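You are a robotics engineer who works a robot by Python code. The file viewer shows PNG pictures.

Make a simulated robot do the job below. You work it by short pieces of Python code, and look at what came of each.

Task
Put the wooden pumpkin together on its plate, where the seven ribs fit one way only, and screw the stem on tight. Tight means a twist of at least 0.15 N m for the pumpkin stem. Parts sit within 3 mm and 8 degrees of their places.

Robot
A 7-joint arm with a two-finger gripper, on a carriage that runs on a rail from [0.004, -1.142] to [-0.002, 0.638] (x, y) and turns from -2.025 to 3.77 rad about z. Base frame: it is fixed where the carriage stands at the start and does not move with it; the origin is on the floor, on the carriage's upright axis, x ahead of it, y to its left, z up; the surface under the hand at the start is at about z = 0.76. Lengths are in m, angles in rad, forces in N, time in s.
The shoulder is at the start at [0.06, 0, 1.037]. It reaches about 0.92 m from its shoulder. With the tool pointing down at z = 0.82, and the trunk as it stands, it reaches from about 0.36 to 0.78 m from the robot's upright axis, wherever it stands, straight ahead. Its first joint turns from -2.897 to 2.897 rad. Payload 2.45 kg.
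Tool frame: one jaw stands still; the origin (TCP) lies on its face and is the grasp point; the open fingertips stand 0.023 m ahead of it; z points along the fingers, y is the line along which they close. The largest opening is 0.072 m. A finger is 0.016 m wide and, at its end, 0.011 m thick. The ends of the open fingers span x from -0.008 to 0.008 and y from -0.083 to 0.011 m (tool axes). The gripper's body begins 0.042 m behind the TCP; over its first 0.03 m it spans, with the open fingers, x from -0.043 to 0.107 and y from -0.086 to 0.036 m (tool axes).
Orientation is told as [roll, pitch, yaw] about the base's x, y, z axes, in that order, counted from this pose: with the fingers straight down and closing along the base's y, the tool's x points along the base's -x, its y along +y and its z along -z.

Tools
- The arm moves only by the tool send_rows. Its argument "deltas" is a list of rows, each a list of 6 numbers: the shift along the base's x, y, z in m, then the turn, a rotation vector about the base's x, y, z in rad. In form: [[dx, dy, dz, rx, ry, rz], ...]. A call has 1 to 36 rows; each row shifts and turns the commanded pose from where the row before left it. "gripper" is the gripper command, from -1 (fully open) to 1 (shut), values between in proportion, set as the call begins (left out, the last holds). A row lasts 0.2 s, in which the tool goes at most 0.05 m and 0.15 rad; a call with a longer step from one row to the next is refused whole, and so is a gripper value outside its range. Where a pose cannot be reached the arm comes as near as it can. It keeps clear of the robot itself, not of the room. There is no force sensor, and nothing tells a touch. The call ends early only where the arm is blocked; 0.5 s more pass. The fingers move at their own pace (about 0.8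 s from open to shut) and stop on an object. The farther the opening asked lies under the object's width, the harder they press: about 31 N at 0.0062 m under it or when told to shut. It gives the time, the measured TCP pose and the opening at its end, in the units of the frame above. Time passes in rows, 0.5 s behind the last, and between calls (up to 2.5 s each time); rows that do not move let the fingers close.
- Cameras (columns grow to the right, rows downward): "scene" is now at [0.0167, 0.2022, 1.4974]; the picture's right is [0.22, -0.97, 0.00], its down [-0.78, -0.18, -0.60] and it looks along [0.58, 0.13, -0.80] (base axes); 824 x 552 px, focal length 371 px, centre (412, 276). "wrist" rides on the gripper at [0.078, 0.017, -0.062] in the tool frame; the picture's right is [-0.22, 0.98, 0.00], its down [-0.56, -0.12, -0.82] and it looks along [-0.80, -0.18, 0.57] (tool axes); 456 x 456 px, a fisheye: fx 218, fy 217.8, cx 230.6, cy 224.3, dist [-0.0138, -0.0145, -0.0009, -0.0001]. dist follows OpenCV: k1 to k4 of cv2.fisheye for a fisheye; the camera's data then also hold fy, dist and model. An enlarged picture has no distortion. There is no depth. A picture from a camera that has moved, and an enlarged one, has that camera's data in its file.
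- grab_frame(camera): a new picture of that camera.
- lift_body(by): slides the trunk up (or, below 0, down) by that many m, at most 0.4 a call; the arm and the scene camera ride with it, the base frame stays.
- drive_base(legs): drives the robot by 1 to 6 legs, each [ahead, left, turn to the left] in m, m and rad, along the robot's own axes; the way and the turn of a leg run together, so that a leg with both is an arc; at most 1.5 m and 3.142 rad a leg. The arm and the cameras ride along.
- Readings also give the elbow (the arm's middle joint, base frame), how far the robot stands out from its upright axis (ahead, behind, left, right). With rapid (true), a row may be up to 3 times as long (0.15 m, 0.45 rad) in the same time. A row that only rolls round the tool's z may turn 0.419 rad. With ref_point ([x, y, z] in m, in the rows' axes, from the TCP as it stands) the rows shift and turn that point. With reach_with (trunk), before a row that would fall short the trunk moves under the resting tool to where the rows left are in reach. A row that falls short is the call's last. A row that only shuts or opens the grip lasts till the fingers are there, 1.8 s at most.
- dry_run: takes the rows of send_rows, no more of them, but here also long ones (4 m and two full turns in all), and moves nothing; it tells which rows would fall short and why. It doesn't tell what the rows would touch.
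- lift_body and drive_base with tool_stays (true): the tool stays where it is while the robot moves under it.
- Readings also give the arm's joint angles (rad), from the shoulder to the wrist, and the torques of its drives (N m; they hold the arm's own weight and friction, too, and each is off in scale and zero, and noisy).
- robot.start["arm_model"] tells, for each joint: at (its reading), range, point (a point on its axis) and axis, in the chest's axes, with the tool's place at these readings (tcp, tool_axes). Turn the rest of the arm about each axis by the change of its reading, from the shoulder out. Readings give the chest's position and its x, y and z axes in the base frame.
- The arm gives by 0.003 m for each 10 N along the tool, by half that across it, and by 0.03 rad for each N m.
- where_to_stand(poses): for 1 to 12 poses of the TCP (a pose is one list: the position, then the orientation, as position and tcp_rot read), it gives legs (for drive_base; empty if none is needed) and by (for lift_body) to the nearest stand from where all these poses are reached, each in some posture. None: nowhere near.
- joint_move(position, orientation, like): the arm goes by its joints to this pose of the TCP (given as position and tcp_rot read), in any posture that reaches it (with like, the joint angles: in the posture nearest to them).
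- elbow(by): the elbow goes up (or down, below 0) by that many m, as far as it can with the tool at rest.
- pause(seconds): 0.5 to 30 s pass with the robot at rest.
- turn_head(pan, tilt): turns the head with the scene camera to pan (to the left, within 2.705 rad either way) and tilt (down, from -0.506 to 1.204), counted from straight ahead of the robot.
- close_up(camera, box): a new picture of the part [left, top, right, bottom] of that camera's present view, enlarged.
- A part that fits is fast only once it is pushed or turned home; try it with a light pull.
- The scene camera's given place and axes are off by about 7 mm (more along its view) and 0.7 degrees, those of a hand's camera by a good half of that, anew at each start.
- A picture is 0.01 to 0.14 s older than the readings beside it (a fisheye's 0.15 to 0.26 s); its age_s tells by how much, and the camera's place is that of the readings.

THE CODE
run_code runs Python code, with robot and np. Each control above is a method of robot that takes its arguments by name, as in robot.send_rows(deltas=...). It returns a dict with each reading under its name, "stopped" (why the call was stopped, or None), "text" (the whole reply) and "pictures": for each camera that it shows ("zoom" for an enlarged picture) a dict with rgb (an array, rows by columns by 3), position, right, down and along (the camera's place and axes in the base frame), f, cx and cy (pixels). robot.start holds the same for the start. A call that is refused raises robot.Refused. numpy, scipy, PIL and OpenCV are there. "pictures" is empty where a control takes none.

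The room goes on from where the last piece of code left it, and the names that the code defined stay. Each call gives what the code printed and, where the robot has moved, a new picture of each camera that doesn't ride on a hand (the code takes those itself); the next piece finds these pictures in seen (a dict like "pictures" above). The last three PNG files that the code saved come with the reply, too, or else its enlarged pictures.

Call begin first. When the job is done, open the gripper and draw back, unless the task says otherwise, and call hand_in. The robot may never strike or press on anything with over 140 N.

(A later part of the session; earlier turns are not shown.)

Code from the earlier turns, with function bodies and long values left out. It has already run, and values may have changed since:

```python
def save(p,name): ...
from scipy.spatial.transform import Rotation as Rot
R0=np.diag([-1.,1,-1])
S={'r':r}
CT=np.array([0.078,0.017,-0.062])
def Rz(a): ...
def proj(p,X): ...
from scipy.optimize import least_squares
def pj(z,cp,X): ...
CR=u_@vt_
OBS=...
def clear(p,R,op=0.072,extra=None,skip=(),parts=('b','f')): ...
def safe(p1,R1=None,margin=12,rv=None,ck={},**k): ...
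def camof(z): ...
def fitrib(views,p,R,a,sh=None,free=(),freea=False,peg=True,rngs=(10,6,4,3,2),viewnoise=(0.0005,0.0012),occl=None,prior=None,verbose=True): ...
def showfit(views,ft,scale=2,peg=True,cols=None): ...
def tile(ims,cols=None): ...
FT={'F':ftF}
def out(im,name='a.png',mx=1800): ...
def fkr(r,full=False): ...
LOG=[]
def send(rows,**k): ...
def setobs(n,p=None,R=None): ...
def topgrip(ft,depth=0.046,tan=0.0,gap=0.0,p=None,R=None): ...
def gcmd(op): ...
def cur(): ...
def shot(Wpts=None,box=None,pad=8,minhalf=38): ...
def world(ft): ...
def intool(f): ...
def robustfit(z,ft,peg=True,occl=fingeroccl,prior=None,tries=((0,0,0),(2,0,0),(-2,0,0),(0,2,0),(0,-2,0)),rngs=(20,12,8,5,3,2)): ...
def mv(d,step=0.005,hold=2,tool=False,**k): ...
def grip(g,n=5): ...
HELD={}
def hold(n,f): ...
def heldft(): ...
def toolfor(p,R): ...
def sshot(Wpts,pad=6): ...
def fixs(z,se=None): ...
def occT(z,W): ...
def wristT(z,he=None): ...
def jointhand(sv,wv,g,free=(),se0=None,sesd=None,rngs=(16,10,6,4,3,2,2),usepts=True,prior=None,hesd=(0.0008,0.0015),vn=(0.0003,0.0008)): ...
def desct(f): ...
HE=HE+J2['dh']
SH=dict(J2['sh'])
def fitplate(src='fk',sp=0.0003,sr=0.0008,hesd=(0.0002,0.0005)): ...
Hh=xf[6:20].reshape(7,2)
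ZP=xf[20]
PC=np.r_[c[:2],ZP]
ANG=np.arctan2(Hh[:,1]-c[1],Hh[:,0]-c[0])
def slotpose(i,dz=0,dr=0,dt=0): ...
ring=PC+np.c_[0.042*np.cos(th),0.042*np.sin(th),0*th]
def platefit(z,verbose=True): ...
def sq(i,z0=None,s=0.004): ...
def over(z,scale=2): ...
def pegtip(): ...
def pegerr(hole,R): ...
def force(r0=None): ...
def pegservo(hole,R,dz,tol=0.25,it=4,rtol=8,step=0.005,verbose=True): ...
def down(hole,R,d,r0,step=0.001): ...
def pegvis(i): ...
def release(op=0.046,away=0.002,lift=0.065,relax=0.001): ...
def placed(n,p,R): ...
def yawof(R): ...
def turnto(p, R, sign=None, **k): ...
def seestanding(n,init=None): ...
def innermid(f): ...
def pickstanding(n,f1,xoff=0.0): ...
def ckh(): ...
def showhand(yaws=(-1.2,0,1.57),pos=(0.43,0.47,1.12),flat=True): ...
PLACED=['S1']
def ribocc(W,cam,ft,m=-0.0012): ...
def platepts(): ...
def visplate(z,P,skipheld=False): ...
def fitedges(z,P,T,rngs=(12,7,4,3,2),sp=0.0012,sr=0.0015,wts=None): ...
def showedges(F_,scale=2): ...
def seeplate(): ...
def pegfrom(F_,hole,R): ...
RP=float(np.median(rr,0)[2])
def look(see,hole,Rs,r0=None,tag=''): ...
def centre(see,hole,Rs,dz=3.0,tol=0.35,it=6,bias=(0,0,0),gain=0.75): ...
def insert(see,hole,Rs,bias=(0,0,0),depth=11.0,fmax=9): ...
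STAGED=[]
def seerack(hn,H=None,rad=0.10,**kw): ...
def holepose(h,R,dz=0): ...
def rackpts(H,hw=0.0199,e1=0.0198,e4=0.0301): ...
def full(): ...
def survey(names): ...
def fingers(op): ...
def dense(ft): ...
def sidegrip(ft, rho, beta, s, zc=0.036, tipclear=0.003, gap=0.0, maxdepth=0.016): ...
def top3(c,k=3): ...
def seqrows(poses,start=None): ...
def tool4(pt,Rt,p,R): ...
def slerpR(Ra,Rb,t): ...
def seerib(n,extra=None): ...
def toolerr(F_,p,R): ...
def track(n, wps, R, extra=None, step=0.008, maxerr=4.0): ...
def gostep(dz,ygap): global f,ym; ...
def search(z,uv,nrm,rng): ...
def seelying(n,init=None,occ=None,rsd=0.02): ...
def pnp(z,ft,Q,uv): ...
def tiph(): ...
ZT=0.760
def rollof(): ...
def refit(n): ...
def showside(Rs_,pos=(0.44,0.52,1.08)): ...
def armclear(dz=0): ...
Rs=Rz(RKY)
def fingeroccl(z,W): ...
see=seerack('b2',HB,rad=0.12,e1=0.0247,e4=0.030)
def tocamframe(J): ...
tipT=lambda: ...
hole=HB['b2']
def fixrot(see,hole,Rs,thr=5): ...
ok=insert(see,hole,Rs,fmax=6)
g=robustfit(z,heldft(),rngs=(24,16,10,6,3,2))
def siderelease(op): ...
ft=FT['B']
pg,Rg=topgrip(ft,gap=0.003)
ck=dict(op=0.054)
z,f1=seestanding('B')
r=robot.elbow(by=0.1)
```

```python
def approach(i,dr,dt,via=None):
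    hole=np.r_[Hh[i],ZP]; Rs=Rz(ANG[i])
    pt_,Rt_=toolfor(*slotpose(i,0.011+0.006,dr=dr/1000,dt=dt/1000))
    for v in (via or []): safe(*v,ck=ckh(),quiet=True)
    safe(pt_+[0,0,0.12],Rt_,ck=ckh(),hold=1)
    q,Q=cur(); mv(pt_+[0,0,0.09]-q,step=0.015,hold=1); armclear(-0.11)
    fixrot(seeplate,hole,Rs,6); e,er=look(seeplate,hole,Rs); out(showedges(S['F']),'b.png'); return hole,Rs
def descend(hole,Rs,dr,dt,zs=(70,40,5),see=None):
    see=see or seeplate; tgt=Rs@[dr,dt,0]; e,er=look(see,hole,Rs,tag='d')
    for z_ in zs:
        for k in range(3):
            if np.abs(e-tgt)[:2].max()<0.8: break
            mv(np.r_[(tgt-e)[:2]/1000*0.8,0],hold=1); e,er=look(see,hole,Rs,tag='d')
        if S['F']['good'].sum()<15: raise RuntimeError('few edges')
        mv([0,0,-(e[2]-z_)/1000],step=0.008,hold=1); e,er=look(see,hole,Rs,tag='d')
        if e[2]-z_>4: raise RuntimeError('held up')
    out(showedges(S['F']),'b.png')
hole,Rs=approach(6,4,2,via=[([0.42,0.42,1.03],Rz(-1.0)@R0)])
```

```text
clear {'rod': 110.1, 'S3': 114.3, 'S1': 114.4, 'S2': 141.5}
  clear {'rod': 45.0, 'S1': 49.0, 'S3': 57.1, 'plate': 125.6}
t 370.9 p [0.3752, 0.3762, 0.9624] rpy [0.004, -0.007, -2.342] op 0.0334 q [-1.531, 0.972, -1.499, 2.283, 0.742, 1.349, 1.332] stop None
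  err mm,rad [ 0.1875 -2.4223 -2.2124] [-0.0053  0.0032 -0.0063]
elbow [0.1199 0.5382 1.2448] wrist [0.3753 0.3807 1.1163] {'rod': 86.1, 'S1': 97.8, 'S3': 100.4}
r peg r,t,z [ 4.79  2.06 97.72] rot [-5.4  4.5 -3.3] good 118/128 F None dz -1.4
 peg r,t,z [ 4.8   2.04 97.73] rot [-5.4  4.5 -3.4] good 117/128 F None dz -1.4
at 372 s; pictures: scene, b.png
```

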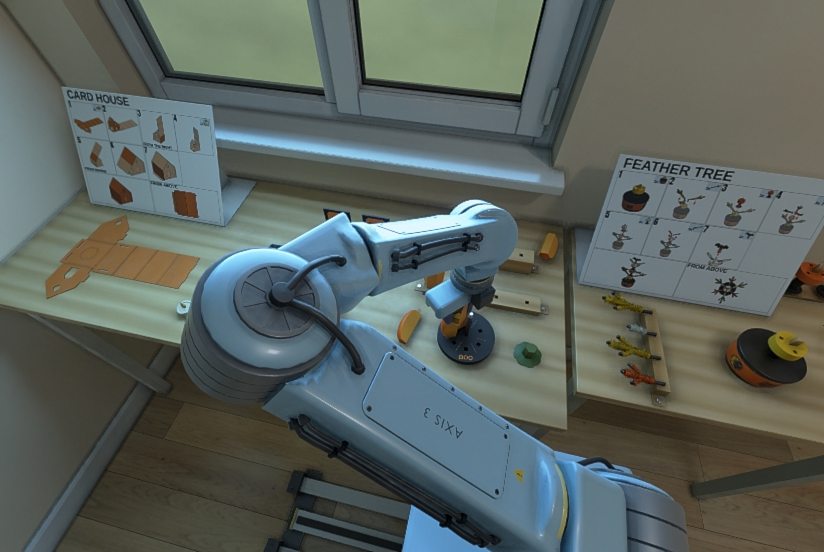

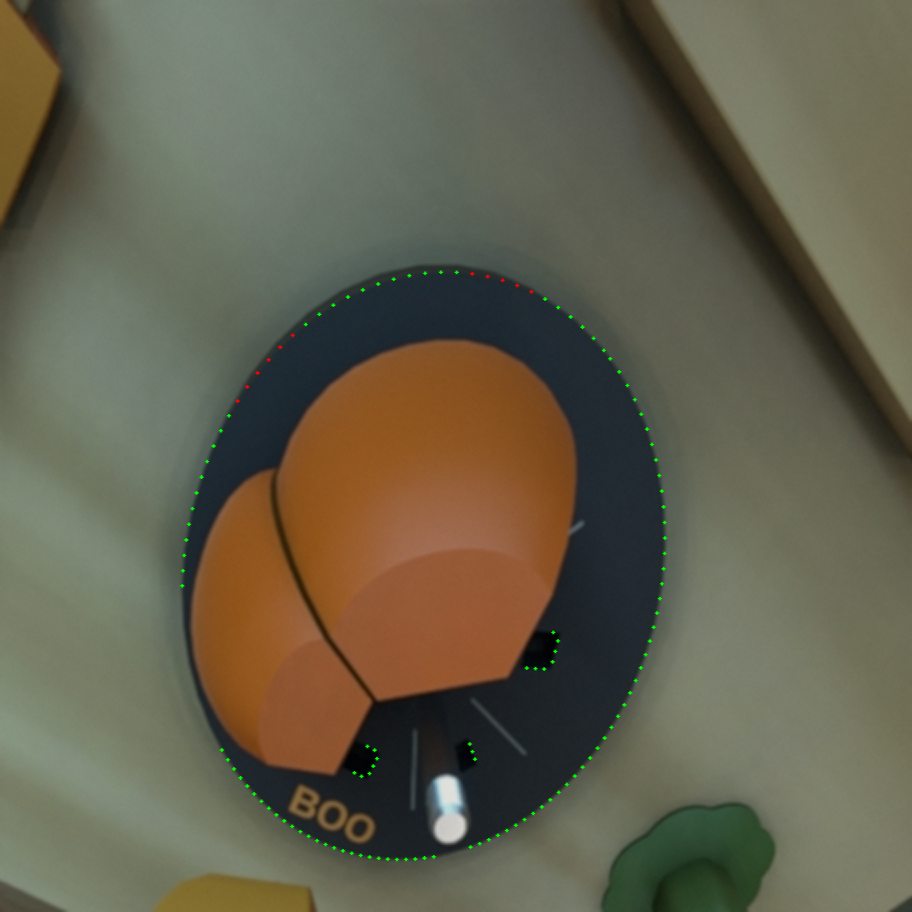

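```python
descend(hole,Rs,4,2); armclear(); print(S['F']['x']*1000)
zs=fixs(sshot(np.vstack([ring,world(heldft())]))); out(over(zs),'a.png')
```

```text
d peg r,t,z [ 4.79  2.05 97.73] rot [-5.4  4.5 -3.4] good 119/128 F None dz -1.4
d peg r,t,z [ 5.81  2.47 69.6 ] rot [-4.1  4.  -6. ] good 88/96 F None dz -1.3
d peg r,t,z [ 4.58  2.04 69.22] rot [-2.4  4.9 -6.4] good 89/96 F None dz -1.3
d peg r,t,z [ 3.99  1.42 39.58] rot [-4.3  5.  -6.6] good 55/88 F None dz -1.7
d peg r,t,z [3.2  2.4  7.75] rot [-3.6  4.3 -3.8] good 40/56 F None dz -0.8
elbow [0.1523 0.5658 1.1724] wrist [0.3771 0.3802 1.0255] {'rod': 104.8, 'S1': 116.9, 'S3': 119.0}
[-0.9604 -1.0857  2.5456  0.0259 -0.1529 -0.0574]
at 376 s; pictures: scene, b.png, a.png
```

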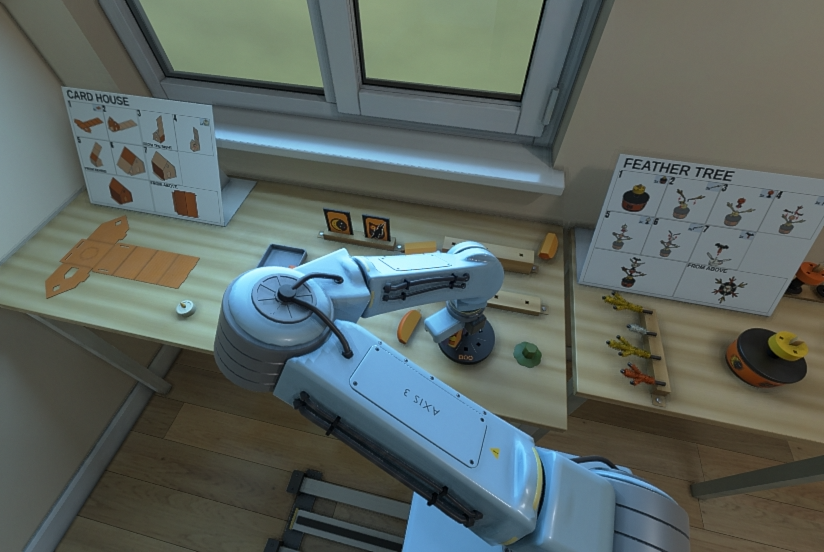

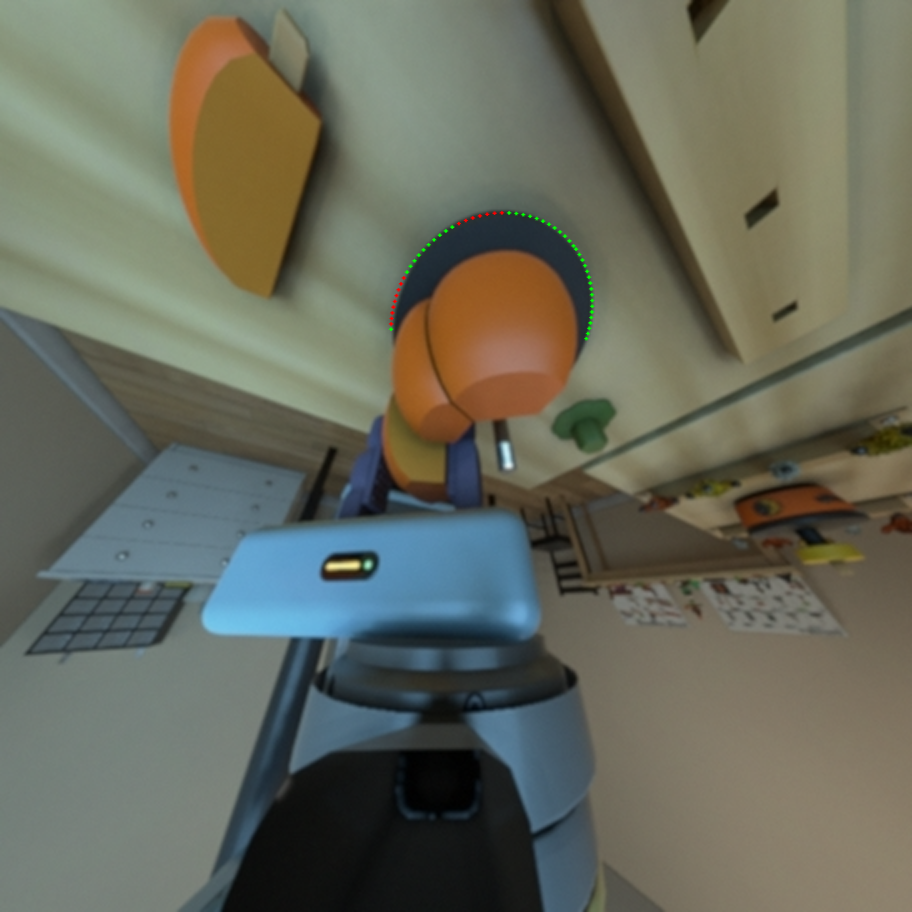

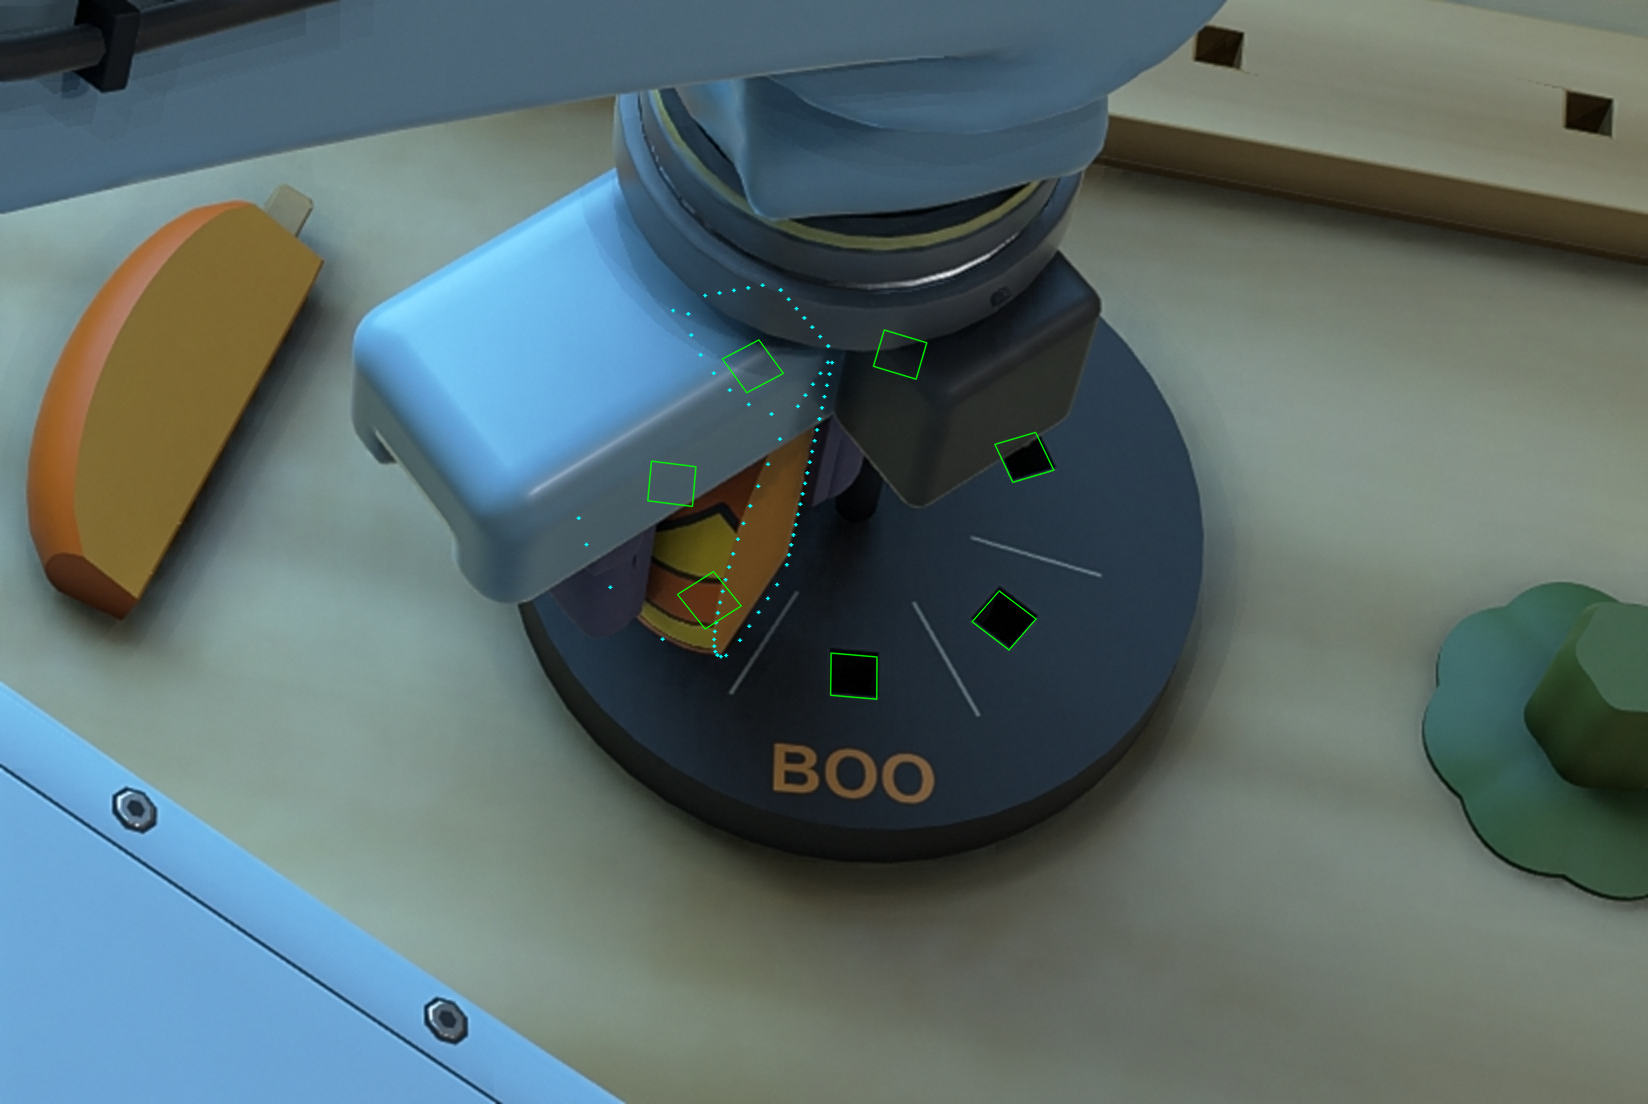

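```python
def wfull():
    tp=cur(); cp=(tp[0]+tp[1]@(CT+HE[:3])); Rc=tp[1]@CR@Rot.from_rotvec(HE[3:6]).as_matrix()
    return dict(position=cp,right=Rc[:,0],down=Rc[:,1],along=Rc[:,2],f=218.,fy=217.8,cx=230.6,cy=224.3,dist=np.array([-0.0138,-0.0145,-0.0009,-0.0001]),avg=tp,op=S['r']['opening'])
def tiles(P,T,half=40,maxn=6):
    wf=wfull(); uv=proj(wf,P); ok=(np.hypot(uv[:,0]-230.6,uv[:,1]-224.3)<212); left=ok.copy(); o=[]
    while left.sum()>=4 and len(o)<maxn:
        idx=np.nonzero(left)[0]; cnt=[(left&(np.abs(uv-uv[j]).max(1)<half-8)).sum() for j in idx]; j=idx[int(np.argmax(cnt))]
        m=left&(np.abs(uv-uv[j]).max(1)<half-8); c_=np.clip((uv[m].min(0)+uv[m].max(0))/2,half,456-half)
        z=shot(box=[c_[0]-half,c_[1]-half,c_[0]+half,c_[1]+half]); o.append((z,np.nonzero(m)[0])); left&=~m
    return o
def fitmulti(tl,P,T,rngs=(14,8,5,3,2),sp=(0.0012,0.0012,0.0009),sr=0.0015):
    tp,tR=tl[0][0]['avg']; cp,cR=camof(tl[0][0]); x=np.zeros(6)
    def cm(x):
        Rr=Rot.from_rotvec(x[3:]).as_matrix(); return tp+x[:3]+Rr@(cp-tp),Rr@cR
    for rng in rngs:
        ob=[]
        for z,ix in tl:
            uv=pj(z,cm(x),P[ix]); t=pj(z,cm(x),P[ix]+1e-4*T[ix])-uv; t/=np.linalg.norm(t,axis=1)[:,None]; nr=np.c_[-t[:,1],t[:,0]]
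            off,ok=search(z,uv,nr,rng); ob.append((z,ix,uv+off[:,None]*nr,nr,ok))
        def f(x):
            r_=np.concatenate([((pj(z,cm(x),P[ix][ok])-m[ok])*nr[ok]).sum(1) for z,ix,m,nr,ok in ob]); c_=max(0.8,rng/5)
            return np.r_[np.sign(r_)*c_*np.sqrt(np.log1p((r_/c_)**2))/1.5,x[:3]/sp,x[3:]/sr]
        s=least_squares(f,x,x_scale=1e-3); x=s.x
    good=[];sub=[]
    for z,ix,m,nr,ok in ob:
        r_=((pj(z,cm(x),P[ix])-m)*nr).sum(1); g=ok&(np.abs(r_)<1.3); good.append(g); o=dict(z); o['position']=cm(x)[0]; o['right'],o['down'],o['along']=cm(x)[1].T; sub.append(dict(z=o,P=P[ix],good=g))
    return dict(x=x,good=np.concatenate(good),sub=sub,sd=np.sqrt(np.diag(np.linalg.inv(s.jac.T@s.jac))),tool=(tp+x[:3],Rot.from_rotvec(x[3:]).as_matrix()@tR))
_showedges=showedges
def showedges(F_,scale=2):
    return tile([_showedges(s_,1) for s_ in F_['sub']],3) if 'sub' in F_ else _showedges(F_,scale)
def seeplate2():
    P,T,kd=platepts(); wf=wfull(); cam=wf['position']
    wall=(kd==1)&(((cam-P)[:,:2]*(P-PC)[:,:2]).sum(1)/RP>-0.002)   # rim whose side wall shows
    P=P.copy(); P[wall,2]=ZT+0.0003
    vis=visplate(wf,P); P,T=P[vis],T[vis]
    return fitmulti(tiles(P,T),P,T)
e,er=look(seeplate2,hole,Rs); print(S['F']['x']*1000,S['F']['sd']*1000); out(showedges(S['F']))
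```

```text
peg r,t,z [4.01 1.1  7.21] rot [-3.9  4.3 -3.8] good 55/55 F None dz -0.8
[-0.6531  0.4198  2.0105 -0.2139 -0.2144 -0.0013] [0.1317 0.1365 0.3005 1.4828 1.4778 1.4992]
at 376 s; pictures: a.png
```

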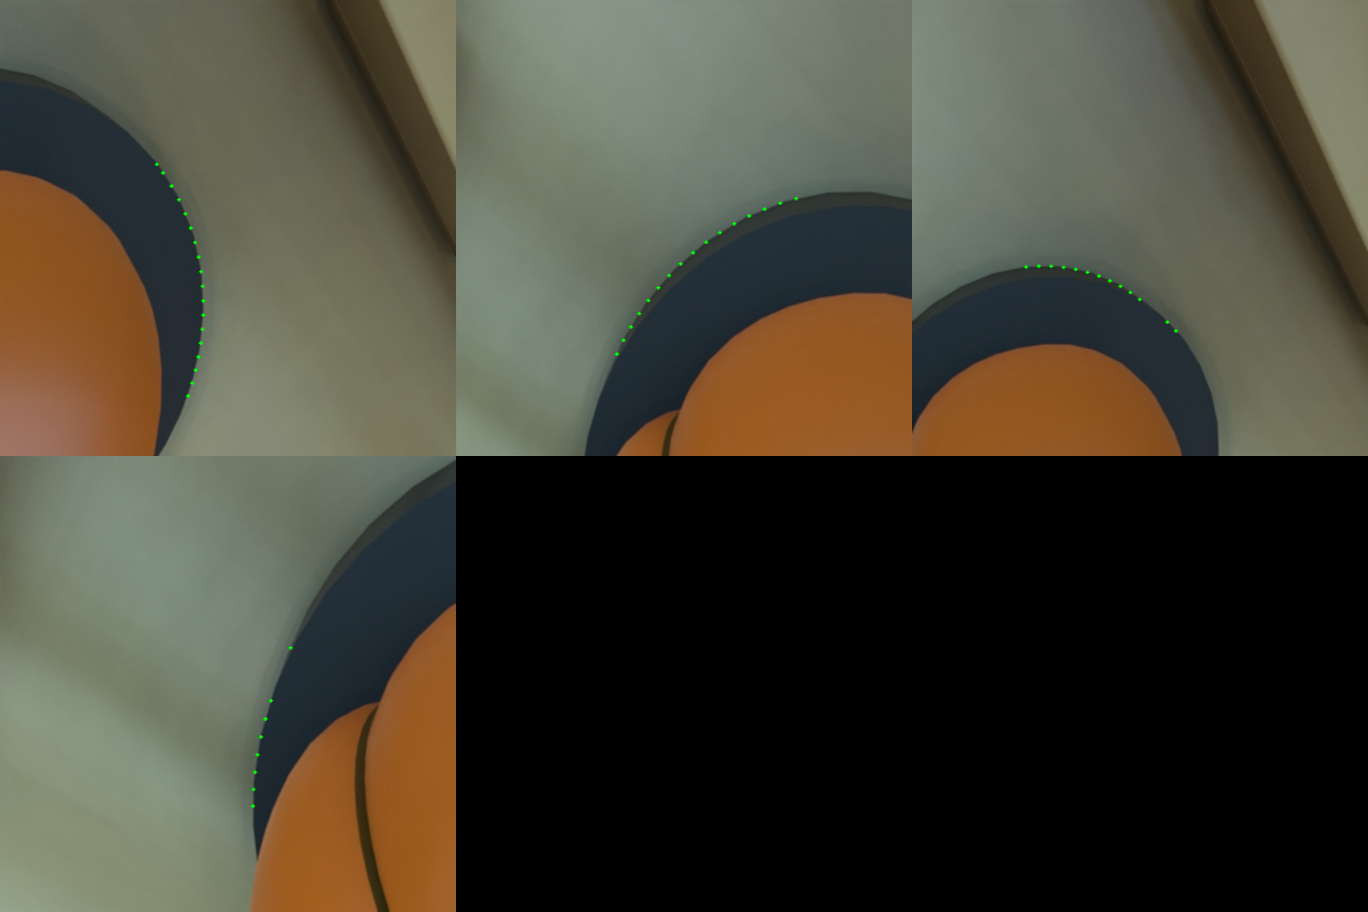

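```python
centre(seeplate2,hole,Rs,dz=3.5)
ok=insert(seeplate2,hole,Rs); print(ok)
zs=fixs(sshot(np.vstack([ring,world(heldft())]))); save(zs,'a.png')
```

```text
c peg r,t,z [4.01 1.1  7.22] rot [-3.9  4.3 -3.8] good 55/55 F None dz -0.8
c peg r,t,z [ 1.34 -0.19  3.24] rot [-3.6  4.8 -5.3] good 58/59 F None dz -1.1
c peg r,t,z [ 0.21 -0.21  3.03] rot [-5.5  4.7 -5.3] good 61/61 F None dz -0.3
i peg r,t,z [ 0.21 -0.21  3.03] rot [-5.5  4.7 -5.3] good 61/61 F None dz -0.3
i peg r,t,z [-0.44  0.2   1.89] rot [-5.4  4.7 -6. ] good 60/60 F [0. 0. 0.] dz -1.3
i peg r,t,z [ 0.33 -0.39 -0.09] rot [-5.1  4.9 -5.7] good 54/55 F [ 0.5 -0.1 -1.3] dz -0.3
i peg r,t,z [ 0.04  0.03 -2.01] rot [-8.4  9.  -4.3] good 54/55 F [ 2.9  2.  -1.5] dz -0.6
i peg r,t,z [-0.03  0.01 -5.85] rot [-4.8  4.2 -6.8] good 54/54 F [ 0.8  0.5 -0.3] dz -1.3
i peg r,t,z [ 0.07  0.   -8.3 ] rot [-7.9  5.2 -5.3] good 53/53 F [-0.1  2.8  1.7] dz -1.2
i peg r,t,z [ 0.18  0.02 -9.89] rot [-6.7  8.2 -5.1] good 54/54 F [ 2.   2.2 -0.5] dz -0.7
i peg r,t,z [  0.25   0.15 -10.79] rot [-4.5  8.2 -1.9] good 50/52 F [ 3.9  1.8 -3. ] dz -0.3
i peg r,t,z [  0.21   0.06 -11.02] rot [-4.3  8.1 -2.9] good 53/53 F [ 2.   1.5 -5. ] dz 1.3
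i peg r,t,z [  0.19  -0.06 -11.09] rot [ 1.   4.3 -4.9] good 52/53 F [ 1.4 -0.3 -8.2] dz 3.0
seated 3.0
True
at 385 s; pictures: scene, a.png
```

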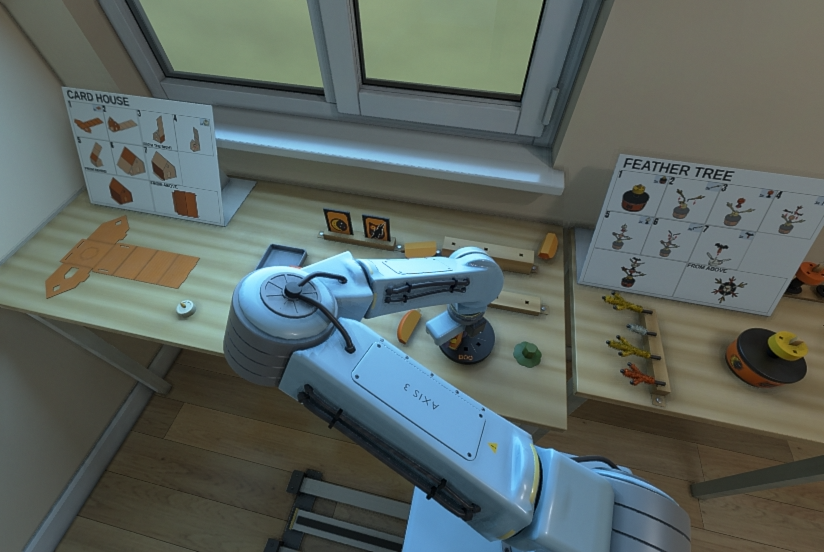

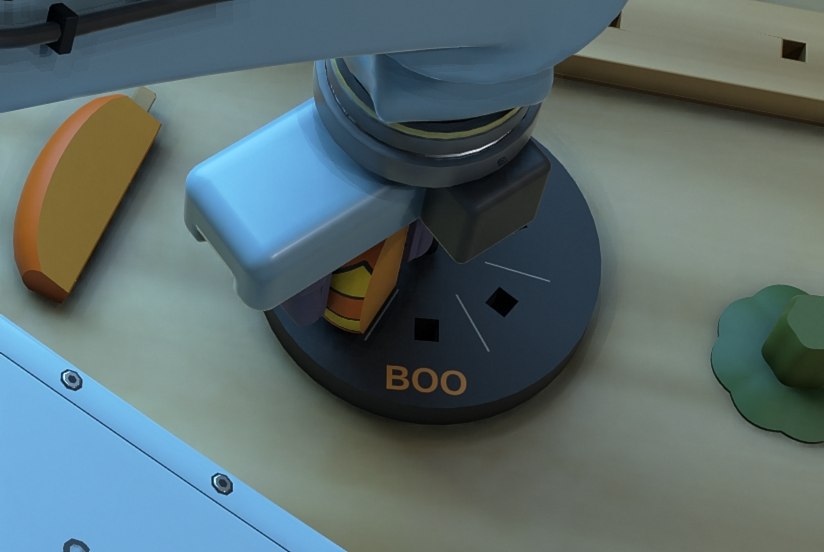

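```python
release(op=0.046,away=0.0018,relax=0.0025)
placed('B',*slotpose(6)); PLACED.append('B')
mv([0,0,0.05],step=0.02,hold=0)
ft=FT['S2']; pg,Rg=topgrip(ft,gap=0.003); ck=dict(op=0.054)
safe([0.44,0.43,0.97],Rz(-0.4)@R0,gripper=gcmd(0.054),ck=ck,quiet=True)
safe(pg+[0,0,0.10],Rg,ck=ck,quiet=True)
safe(pg+[0,0,0.062],Rg,hold=2,ck=ck)
zs=fixs(sshot(np.vstack([ring,world(FT['S1'])]))); save(zs,'b.png')
z,f1=seestanding('S2'); out(showfit([z],f1,peg=False))
```

```text
opening 0.0457
  clear {'rod': 53.1, 'S1': 66.2, 'B': 66.2, 'S3': 66.7}
  clear {'S2': 54.1, 'S3': 73.5, 'rod': 79.3, 'S1': 89.3}
  clear {'S2': 16.3, 'S3': 52.5, 'L': 69.5, 'S1': 79.2}
t 397.6 p [0.4928, 0.4569, 0.8888] rpy [0.004, -0.005, 1.565] op 0.0537 q [-0.764, 0.737, -0.309, 1.84, 0.182, 0.723, -1.525] stop None
  err mm,rad [ 0.0116 -2.2532 -3.9277] [ 0.005   0.004  -0.0088]
score (68, 80) rms 0.42
inner top [-3.027  -3.4508 36.01  ] inner bottom [ -2.7198  -3.7457 113.0365] peg tip [ -2.8054 -16.3715 124.0317] rot mrad [  3.8089   4.0085 -10.2969]
at 398 s; pictures: scene, b.png, a.png
```

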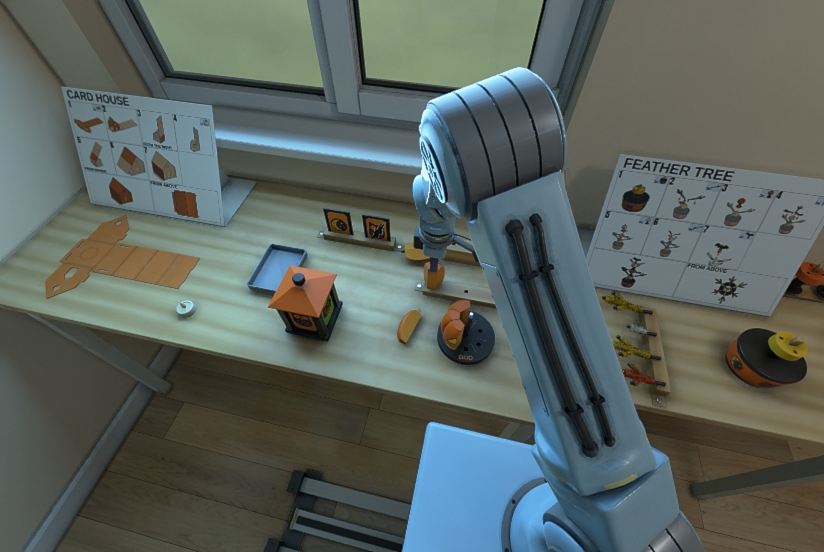

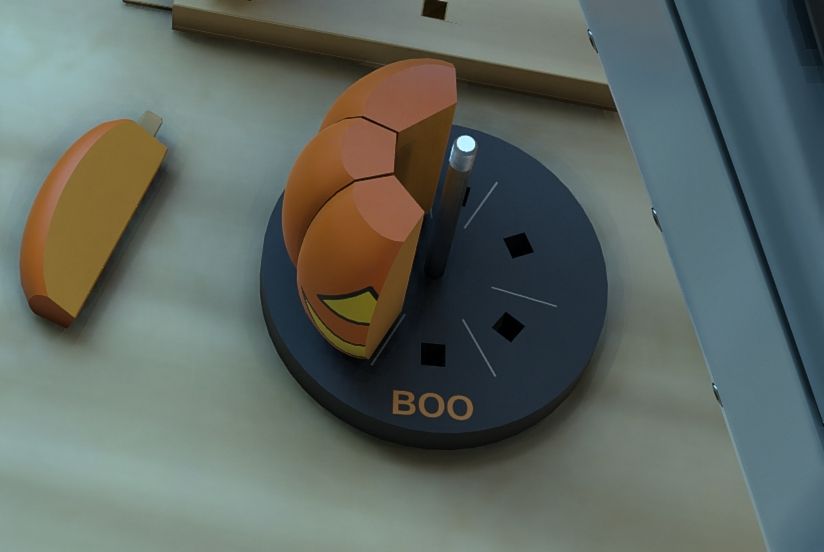

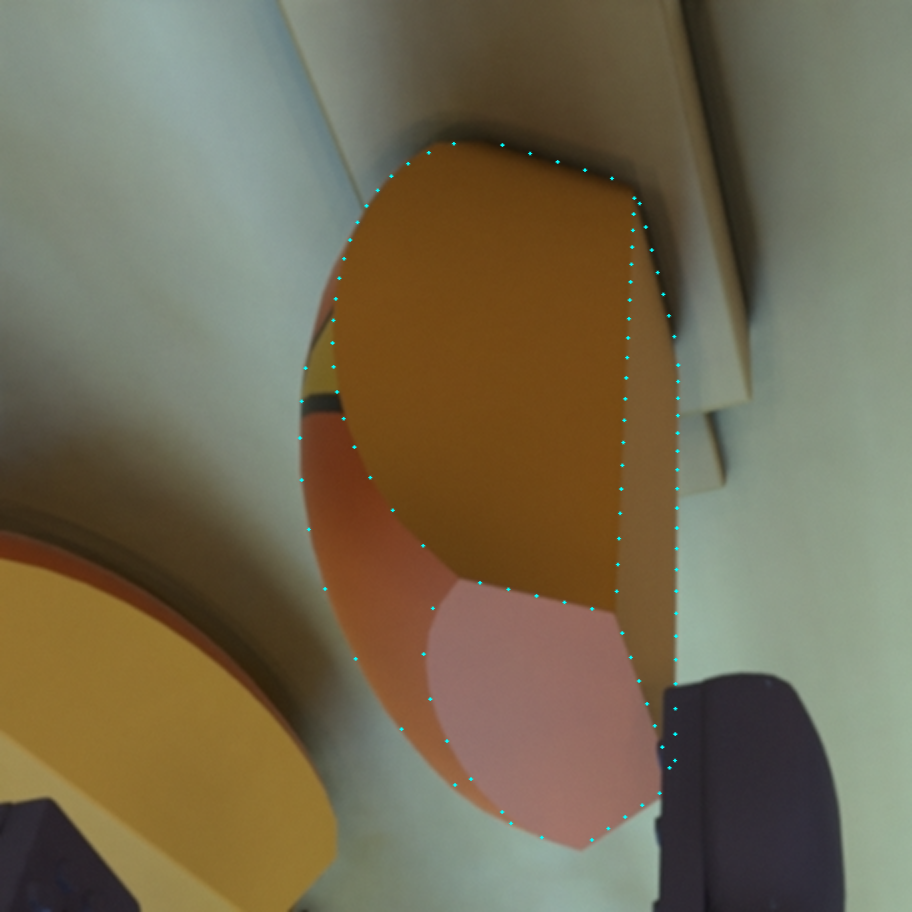

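```python
def pickstanding(n,f1,xoff=0.0):
    m=innermid(f1); mv([m[0]-xoff,m[1]+0.003,0],tool=True,hold=0)
    mv([0,0,m[2]-0.001],tool=True,step=0.01,hold=3)
    z,f2=seestanding(n,f1); m=innermid(f2)
    if abs(m[0]-xoff)>0.003 or not -0.006<m[1]<0 or abs(m[2])>0.004: out(showfit([z],f2,peg=False)); raise RuntimeError('unexpected')
    mv([m[0]-xoff,m[1]+0.0000,m[2]],tool=True,hold=1)
    grip(gcmd(0.042),2); grip(1.0,4)
    z2,f3=seestanding(n,f2); hold(n,f3)
    out(np.hstack([showfit([z],f2,peg=False),showfit([z2],f3,peg=False)]))
pickstanding('S2',f1,xoff=0.0007); STAGED.remove('S2')
mv([0,0,0.018],step=0.005,hold=0); mv([0,0,0.10],step=0.025,hold=0)
J=showhand(yaws=(1.57,0.4))
hole,Rs=approach(0,4,2,via=[([0.41,0.40,1.03],Rz(-0.8)@R0)])
```

```text
score (52, 68) rms 0.49
inner top [  1.2878  -2.5958 -20.6839] inner bottom [ 1.7349 -2.7415 56.3423] peg tip [  1.7511 -15.3465  67.3617] rot mrad [ 1.881   5.8084 -3.7997]
opening 0.0413
opening 0.0349
score (52, 63) rms 0.45
inner top [ -0.2884   0.5174 -22.8414] inner bottom [ 0.1434  0.3434 54.1849] peg tip [  0.191  -12.2658  65.1994] rot mrad [ 2.2556  5.6065 -1.1269]
  clear {'S3': 80.5, 'S1': 101.8, 'L': 121.5, 'B': 123.1}
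  clear {'S1': 205.6, 'S3': 207.0, 'B': 209.4, 'rod': 209.8}
inner top [ -0.2884   0.5174 -22.8414] inner bottom [ 0.1434  0.3434 54.1849] peg tip [  0.191  -12.2658  65.1994] rot mrad [ 2.2556  5.6065 -1.1269]
n [107, 99, 68] rms 0.5 {} sd [0.23 0.17 0.22] [1.3 1.5 2.1] 
 se [-1.2923  3.9905  0.414  -7.6949  1.3575  2.5787] dh [-0.0481  0.0663  0.0228  0.0485  0.0551 -0.0024]
inner top [ -0.5471   0.6252 -22.7277] inner bottom [-0.0553  0.2786 54.2977] peg tip [ -0.0349 -12.3551  65.2842] rot mrad [ 4.4871  6.3937 -3.9674]
[-0.0283  0.2784 -0.2753  0.2523 -0.2004 -0.0602]
  clear {'rod': 99.3, 'S1': 111.0, 'S3': 111.0, 'B': 111.4}
  clear {'rod': 45.5, 'B': 50.3, 'S1': 55.6, 'S3': 63.5}
t 413.3 p [0.3701, 0.3557, 0.9677] rpy [0.01, -0.013, -1.457] op 0.0349 q [-1.464, 0.698, -1.304, 2.323, 0.681, 0.997, 0.691] stop None
  err mm,rad [-3.0538 -3.8608 -0.2356] [-0.0059 -0.0062 -0.0107]
elbow [0.1429 0.4691 1.3256] wrist [0.3718 0.362  1.1189] {'rod': 88.5, 'B': 100.7, 'S1': 102.1}
r peg r,t,z [ 2.53  1.4  95.56] rot [-3.7 -4.6 -7.5] good 108/114 F None dz -0.8
 peg r,t,z [ 3.21  1.18 95.61] rot [-3.7 -4.3 -7.5] good 108/114 F None dz -0.8
at 415 s; pictures: scene, a.png, b.png
```

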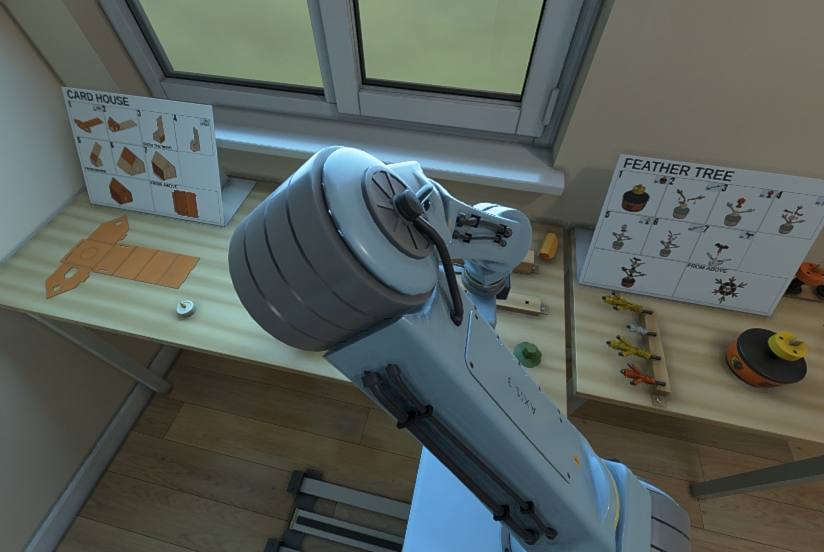

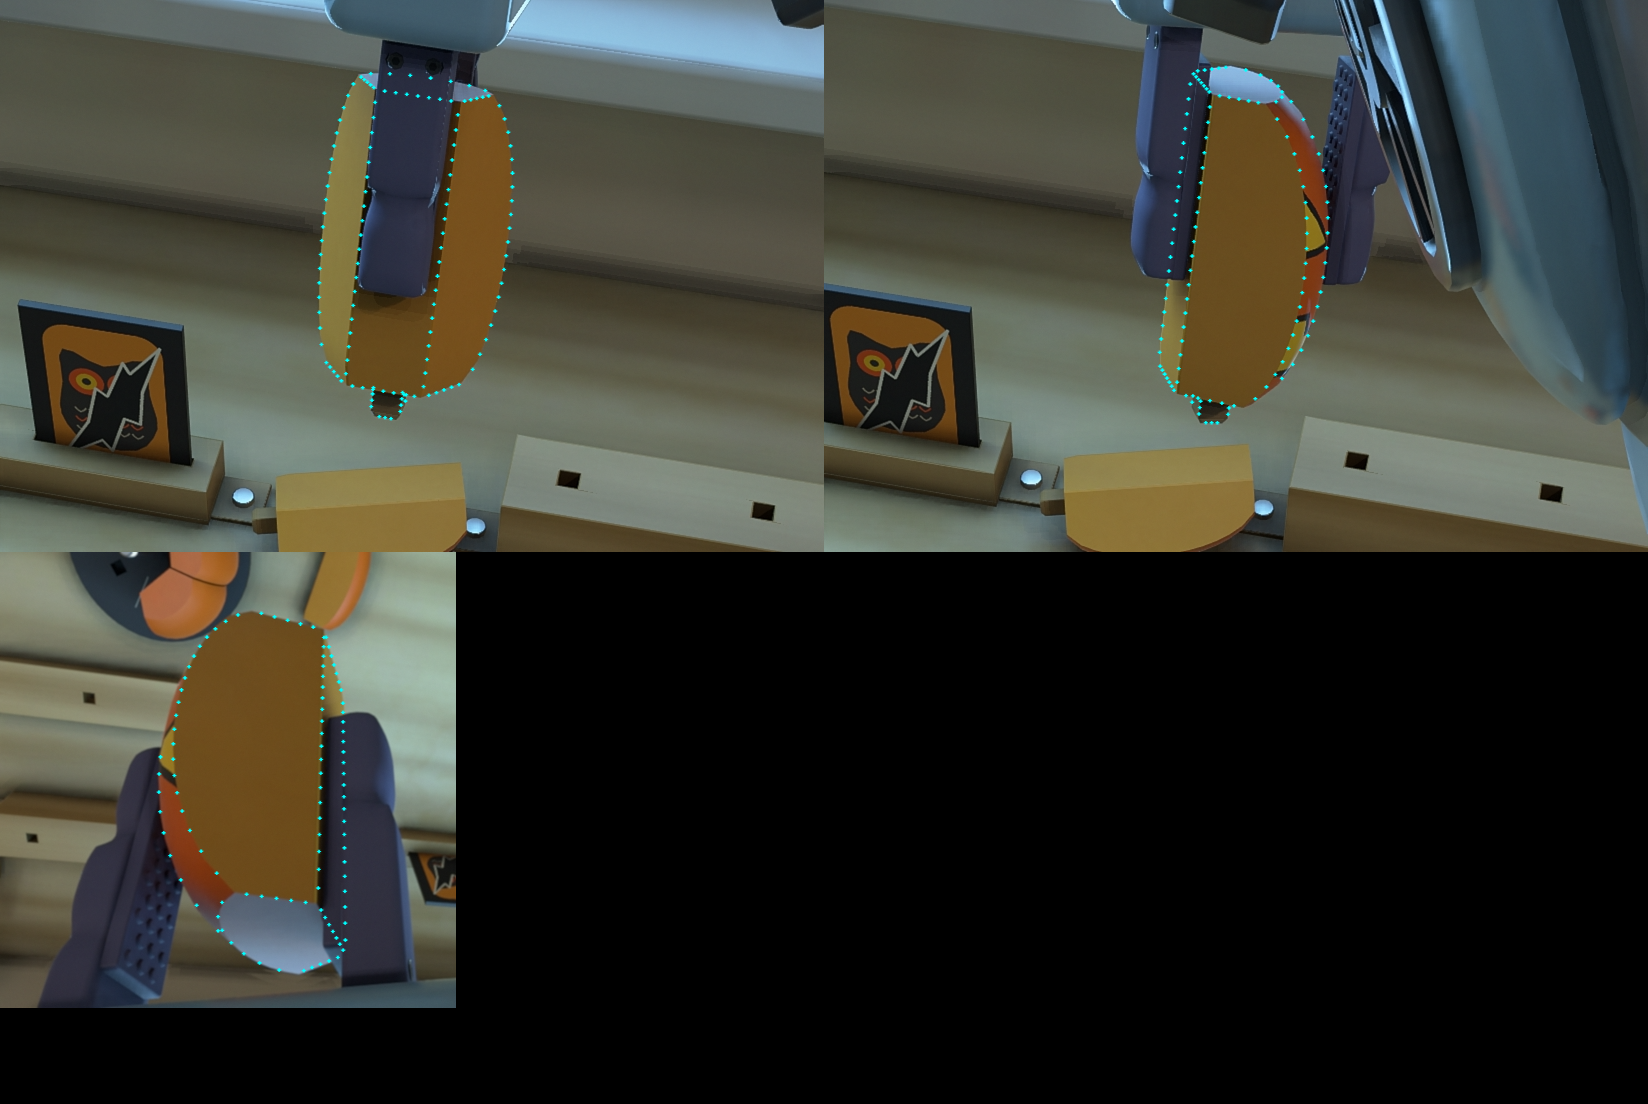

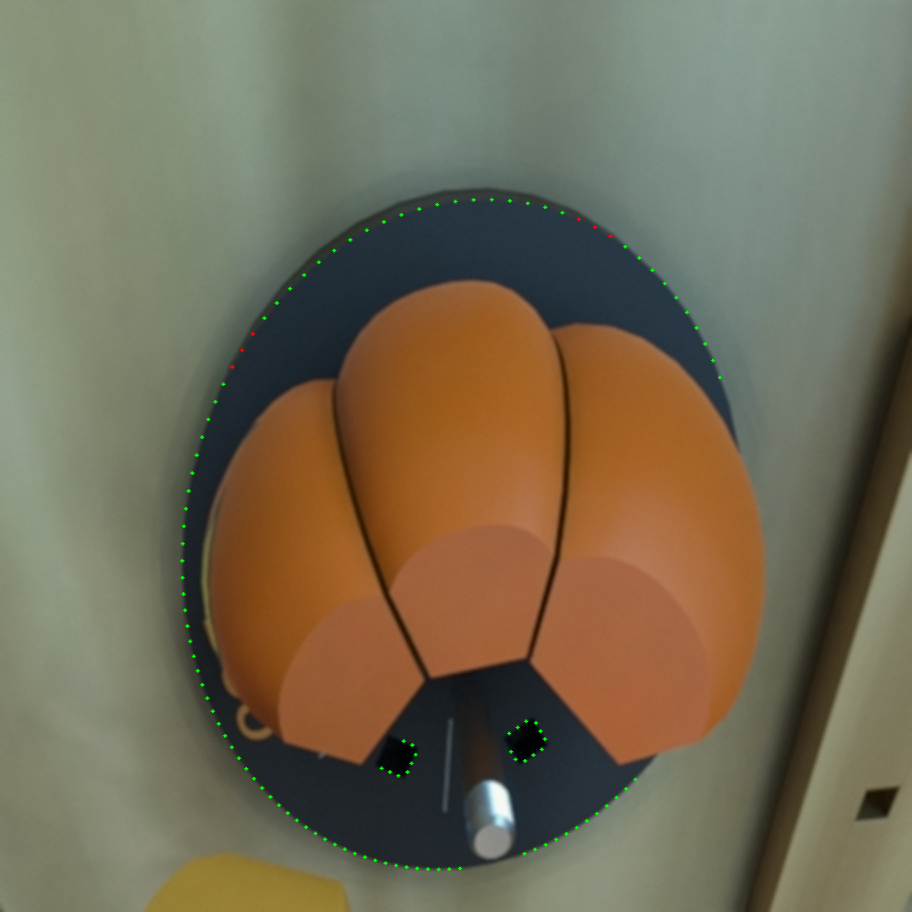

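```python
def resync():
    # the commanded pose drifts from my record after elbow moves; take the mean of late readings
    L=LOG[-4:]; dp=np.mean([fkr(r)[0]-c[0] for r,c in L],0); dr=np.mean([Rot.from_matrix(fkr(r)[1]@c[1].T).as_rotvec() for r,c in L],0)
    p,R=S['cmd']; S['cmd']=(p+dp,Rot.from_rotvec(dr).as_matrix()@R); print('resync',dp*1000,dr*1000)
fixrot(seeplate2,hole,Rs,5)
descend(hole,Rs,4,2,see=seeplate2); resync(); fixrot(seeplate2,hole,Rs,7)
centre(seeplate2,hole,Rs,dz=3.5)
ok=insert(seeplate2,hole,Rs); print(ok)
```

```text
r peg r,t,z [ 3.24  1.11 95.51] rot [-3.5 -4.2 -7.6] good 111/111 F None dz -0.8
d peg r,t,z [ 2.37  1.05 95.61] rot [-4.8  5.3  2.2] good 111/111 F None dz -0.7
d peg r,t,z [ 3.54  0.95 95.37] rot [-5.4  3.2 -0.7] good 110/110 F None dz -1.1
d peg r,t,z [ 5.48  2.91 96.48] rot [4.1 5.4 2. ] good 111/111 F None dz 0.1
d peg r,t,z [ 4.4   2.33 96.14] rot [2.8 6.9 1.7] good 111/111 F None dz -0.2
d peg r,t,z [ 3.5   1.73 73.05] rot [1.8 4.9 0.4] good 78/78 F None dz -1.0
d peg r,t,z [ 4.03  0.85 36.21] rot [2.8 5.9 1.6] good 55/55 F None dz -0.8
d peg r,t,z [ 3.39  1.76 36.6 ] rot [3.3 5.3 0.9] good 53/53 F None dz -0.8
d peg r,t,z [3.96 1.49 5.65] rot [2.2 4.9 1.8] good 41/41 F None dz 0.1
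resync [-0.2281 -2.4201 -0.5997] [ -3.2071  -1.7188 -10.9606]
r peg r,t,z [3.96 1.49 5.65] rot [2.2 4.9 1.8] good 41/41 F None dz 0.7
c peg r,t,z [3.96 1.49 5.65] rot [2.2 4.9 1.8] good 41/41 F None dz 0.7
c peg r,t,z [0.65 0.98 3.03] rot [2.7 4.6 1.3] good 43/44 F None dz 0.3
c peg r,t,z [-0.24  0.09  2.78] rot [2.3 5.  2.5] good 43/44 F None dz -0.3
i peg r,t,z [-0.24  0.09  2.78] rot [2.3 5.  2.5] good 43/44 F None dz -0.3
i peg r,t,z [-0.18 -0.1   1.67] rot [1.8 5.1 1.4] good 43/44 F [0. 0. 0.] dz -0.4
i peg r,t,z [-0.23 -0.45 -0.43] rot [0.5 5.7 2.4] good 45/45 F [-0.2  0.9 -0.9] dz -0.7
i peg r,t,z [ 0.03  0.08 -1.92] rot [1.8 5.  1.1] good 44/44 F [-0.3  1.3 -1.2] dz 0.4
i peg r,t,z [ 0.28  0.38 -3.96] rot [0.8 9.9 0.5] good 43/44 F [ 1.9  0.2 -0.1] dz 0.2
i peg r,t,z [ 0.31  0.38 -7.39] rot [ 2.8 11.9  0.6] good 43/44 F [ 2.5  0.5 -1.4] dz -0.3
i peg r,t,z [  0.31   0.48 -11.11] rot [1.7 5.5 2.3] good 43/43 F [-0.9 -0.4  0.4] dz -1.4
i peg r,t,z [  0.32   0.43 -11.62] rot [2.2 6.9 1.5] good 44/44 F [-1.2 -0.7 -1.4] dz -0.1
i peg r,t,z [  0.32   0.4  -11.68] rot [ 1.3 11.1 -0.6] good 44/44 F [ 0.5 -0.2 -4. ] dz 1.0
i peg r,t,z [  0.31   0.41 -11.77] rot [ 0.4  6.9 -1.5] good 43/43 F [-1.3  0.8 -9.9] dz 2.6
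seated 3.1
True
at 431 s; pictures: scene, b.png
```

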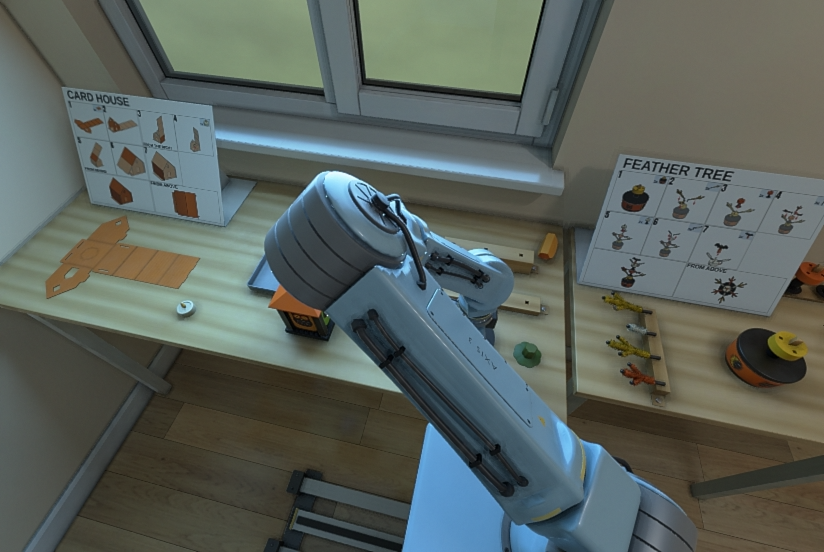

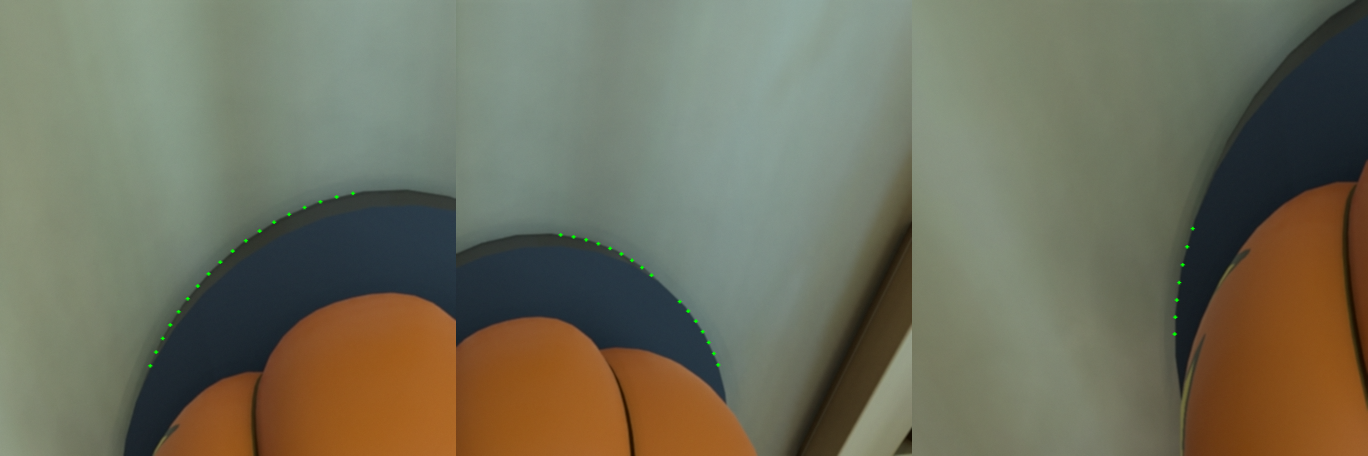

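```python
release(op=0.047,away=0.0018,relax=0.0025)
placed('S2',*slotpose(0)); PLACED.append('S2')
mv([0,0,0.05],step=0.02,hold=0); ck=dict(op=0.047)
FV=[]
for pos,yaw in(([0.40,0.52,0.93],-1.3),([0.37,0.49,0.93],0),([0.40,0.46,0.93],1.3)):
    safe(pos,Rz(yaw)@R0,ck=ck,hold=3,quiet=True); FV.append(shot(world(FT['F'])))
ft=FT['F']; f=fitrib(FV,ft['p'],ft['R'],ft['a'],sh=SH,occl=fingeroccl,viewnoise=(0.0007,0.0015),rngs=(14,10,6,4,3,2)); print(f['p'],f['R'].T.ravel(),(f['p']-ft['p'])*1000,world(f)[:,2].min())
setobs('F',f['p'],f['R']); out(showfit(FV,f,scale=1,cols=3))
zs=fixs(sshot(np.vstack([ring,world(FT['S1'])]))); save(zs,'b.png')
ft=FT['F']
for s in(1,-1):
  for rho in(90,98,107):
    for beta in(15,25,35,45,55):
        p,R,w,dep=sidegrip(ft,np.radians(rho),np.radians(beta),s,gap=0.002,tipclear=0.002)
        c=clear(p,R,op=w+0.012,skip=('F','table')); c['tableB']=clear(p,R,parts='b',skip=[k for k in OBS if k!='table'])['table']
        if min(c.values())>0.004: print(s,'camtop' if (ft['R'].T@R[:,0])[2]>0 else 'cambot',rho,beta,round(w*1000,1),round(dep*1000,1),top3(c))
```

```text
opening 0.0465
  clear {'rod': 53.5, 'S1': 62.1, 'B': 62.3, 'S3': 62.6}
  clear {'S1': 54.6, 'B': 57.4, 'S3': 62.3, 'lantern': 64.8}
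  clear {'S1': 53.4, 'S3': 54.2, 'B': 55.2, 'S2': 68.6}
n 306 rms 0.44 width 34.46 +-  {} sd mm [0.46 0.46 0.45] rad [0.0025 0.0025 0.0012]
[0.4233 0.4499 0.7583] [ 0.224   0.9274  0.2997  0.0719  0.291  -0.954  -0.9719  0.2352 -0.0015] [-0.4196  0.6191 -0.6113] 0.7592074182813032
1 cambot 90 55 33.9 -13.4 {'B': 6.2, 'tableB': 8.8, 'S1': 23.8}
1 cambot 98 45 34.7 -6.4 {'S1': 8.6, 'B': 15.3, 'tableB': 22.9}
1 cambot 98 55 34.7 -9.5 {'tableB': 10.1, 'B': 19.7, 'S1': 23.5}
1 cambot 107 15 35.4 3.7 {'S3': 8.3, 'S1': 17.3, 'B': 34.1}
1 cambot 107 25 35.4 2.5 {'S1': 11.0, 'S3': 16.5, 'B': 32.1}
1 cambot 107 35 35.4 1.2 {'S1': 16.5, 'S3': 23.0, 'B': 26.7}
1 cambot 107 45 35.4 -0.1 {'S1': 21.0, 'tableB': 24.3, 'B': 29.5}
1 cambot 107 55 35.4 -1.6 {'tableB': 11.3, 'S1': 28.3, 'B': 33.1}
-1 camtop 90 25 33.9 -6.4 {'B': 5.6, 'S1': 6.2, 'plate': 24.5}
-1 camtop 90 35 33.9 -8.5 {'B': 13.1, 'tableB': 19.5, 'S1': 20.3}
-1 camtop 98 15 34.7 -1.7 {'S1': 4.8, 'B': 14.2, 'S3': 22.4}
-1 camtop 98 25 34.7 -3.2 {'S1': 10.5, 'B': 18.3, 'plate': 27.6}
-1 camtop 98 35 34.7 -5.0 {'tableB': 12.5, 'S1': 20.6, 'B': 22.8}
-1 camtop 107 15 35.4 3.6 {'S1': 17.1, 'B': 26.7, 'S3': 27.3}
-1 camtop 107 25 35.4 2.4 {'S1': 19.9, 'tableB': 25.3, 'plate': 28.7}
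-1 camtop 107 35 35.4 1.2 {'tableB': 4.1, 'S1': 24.7, 'plate': 28.9}
at 443 s; pictures: scene, a.png, b.png
```

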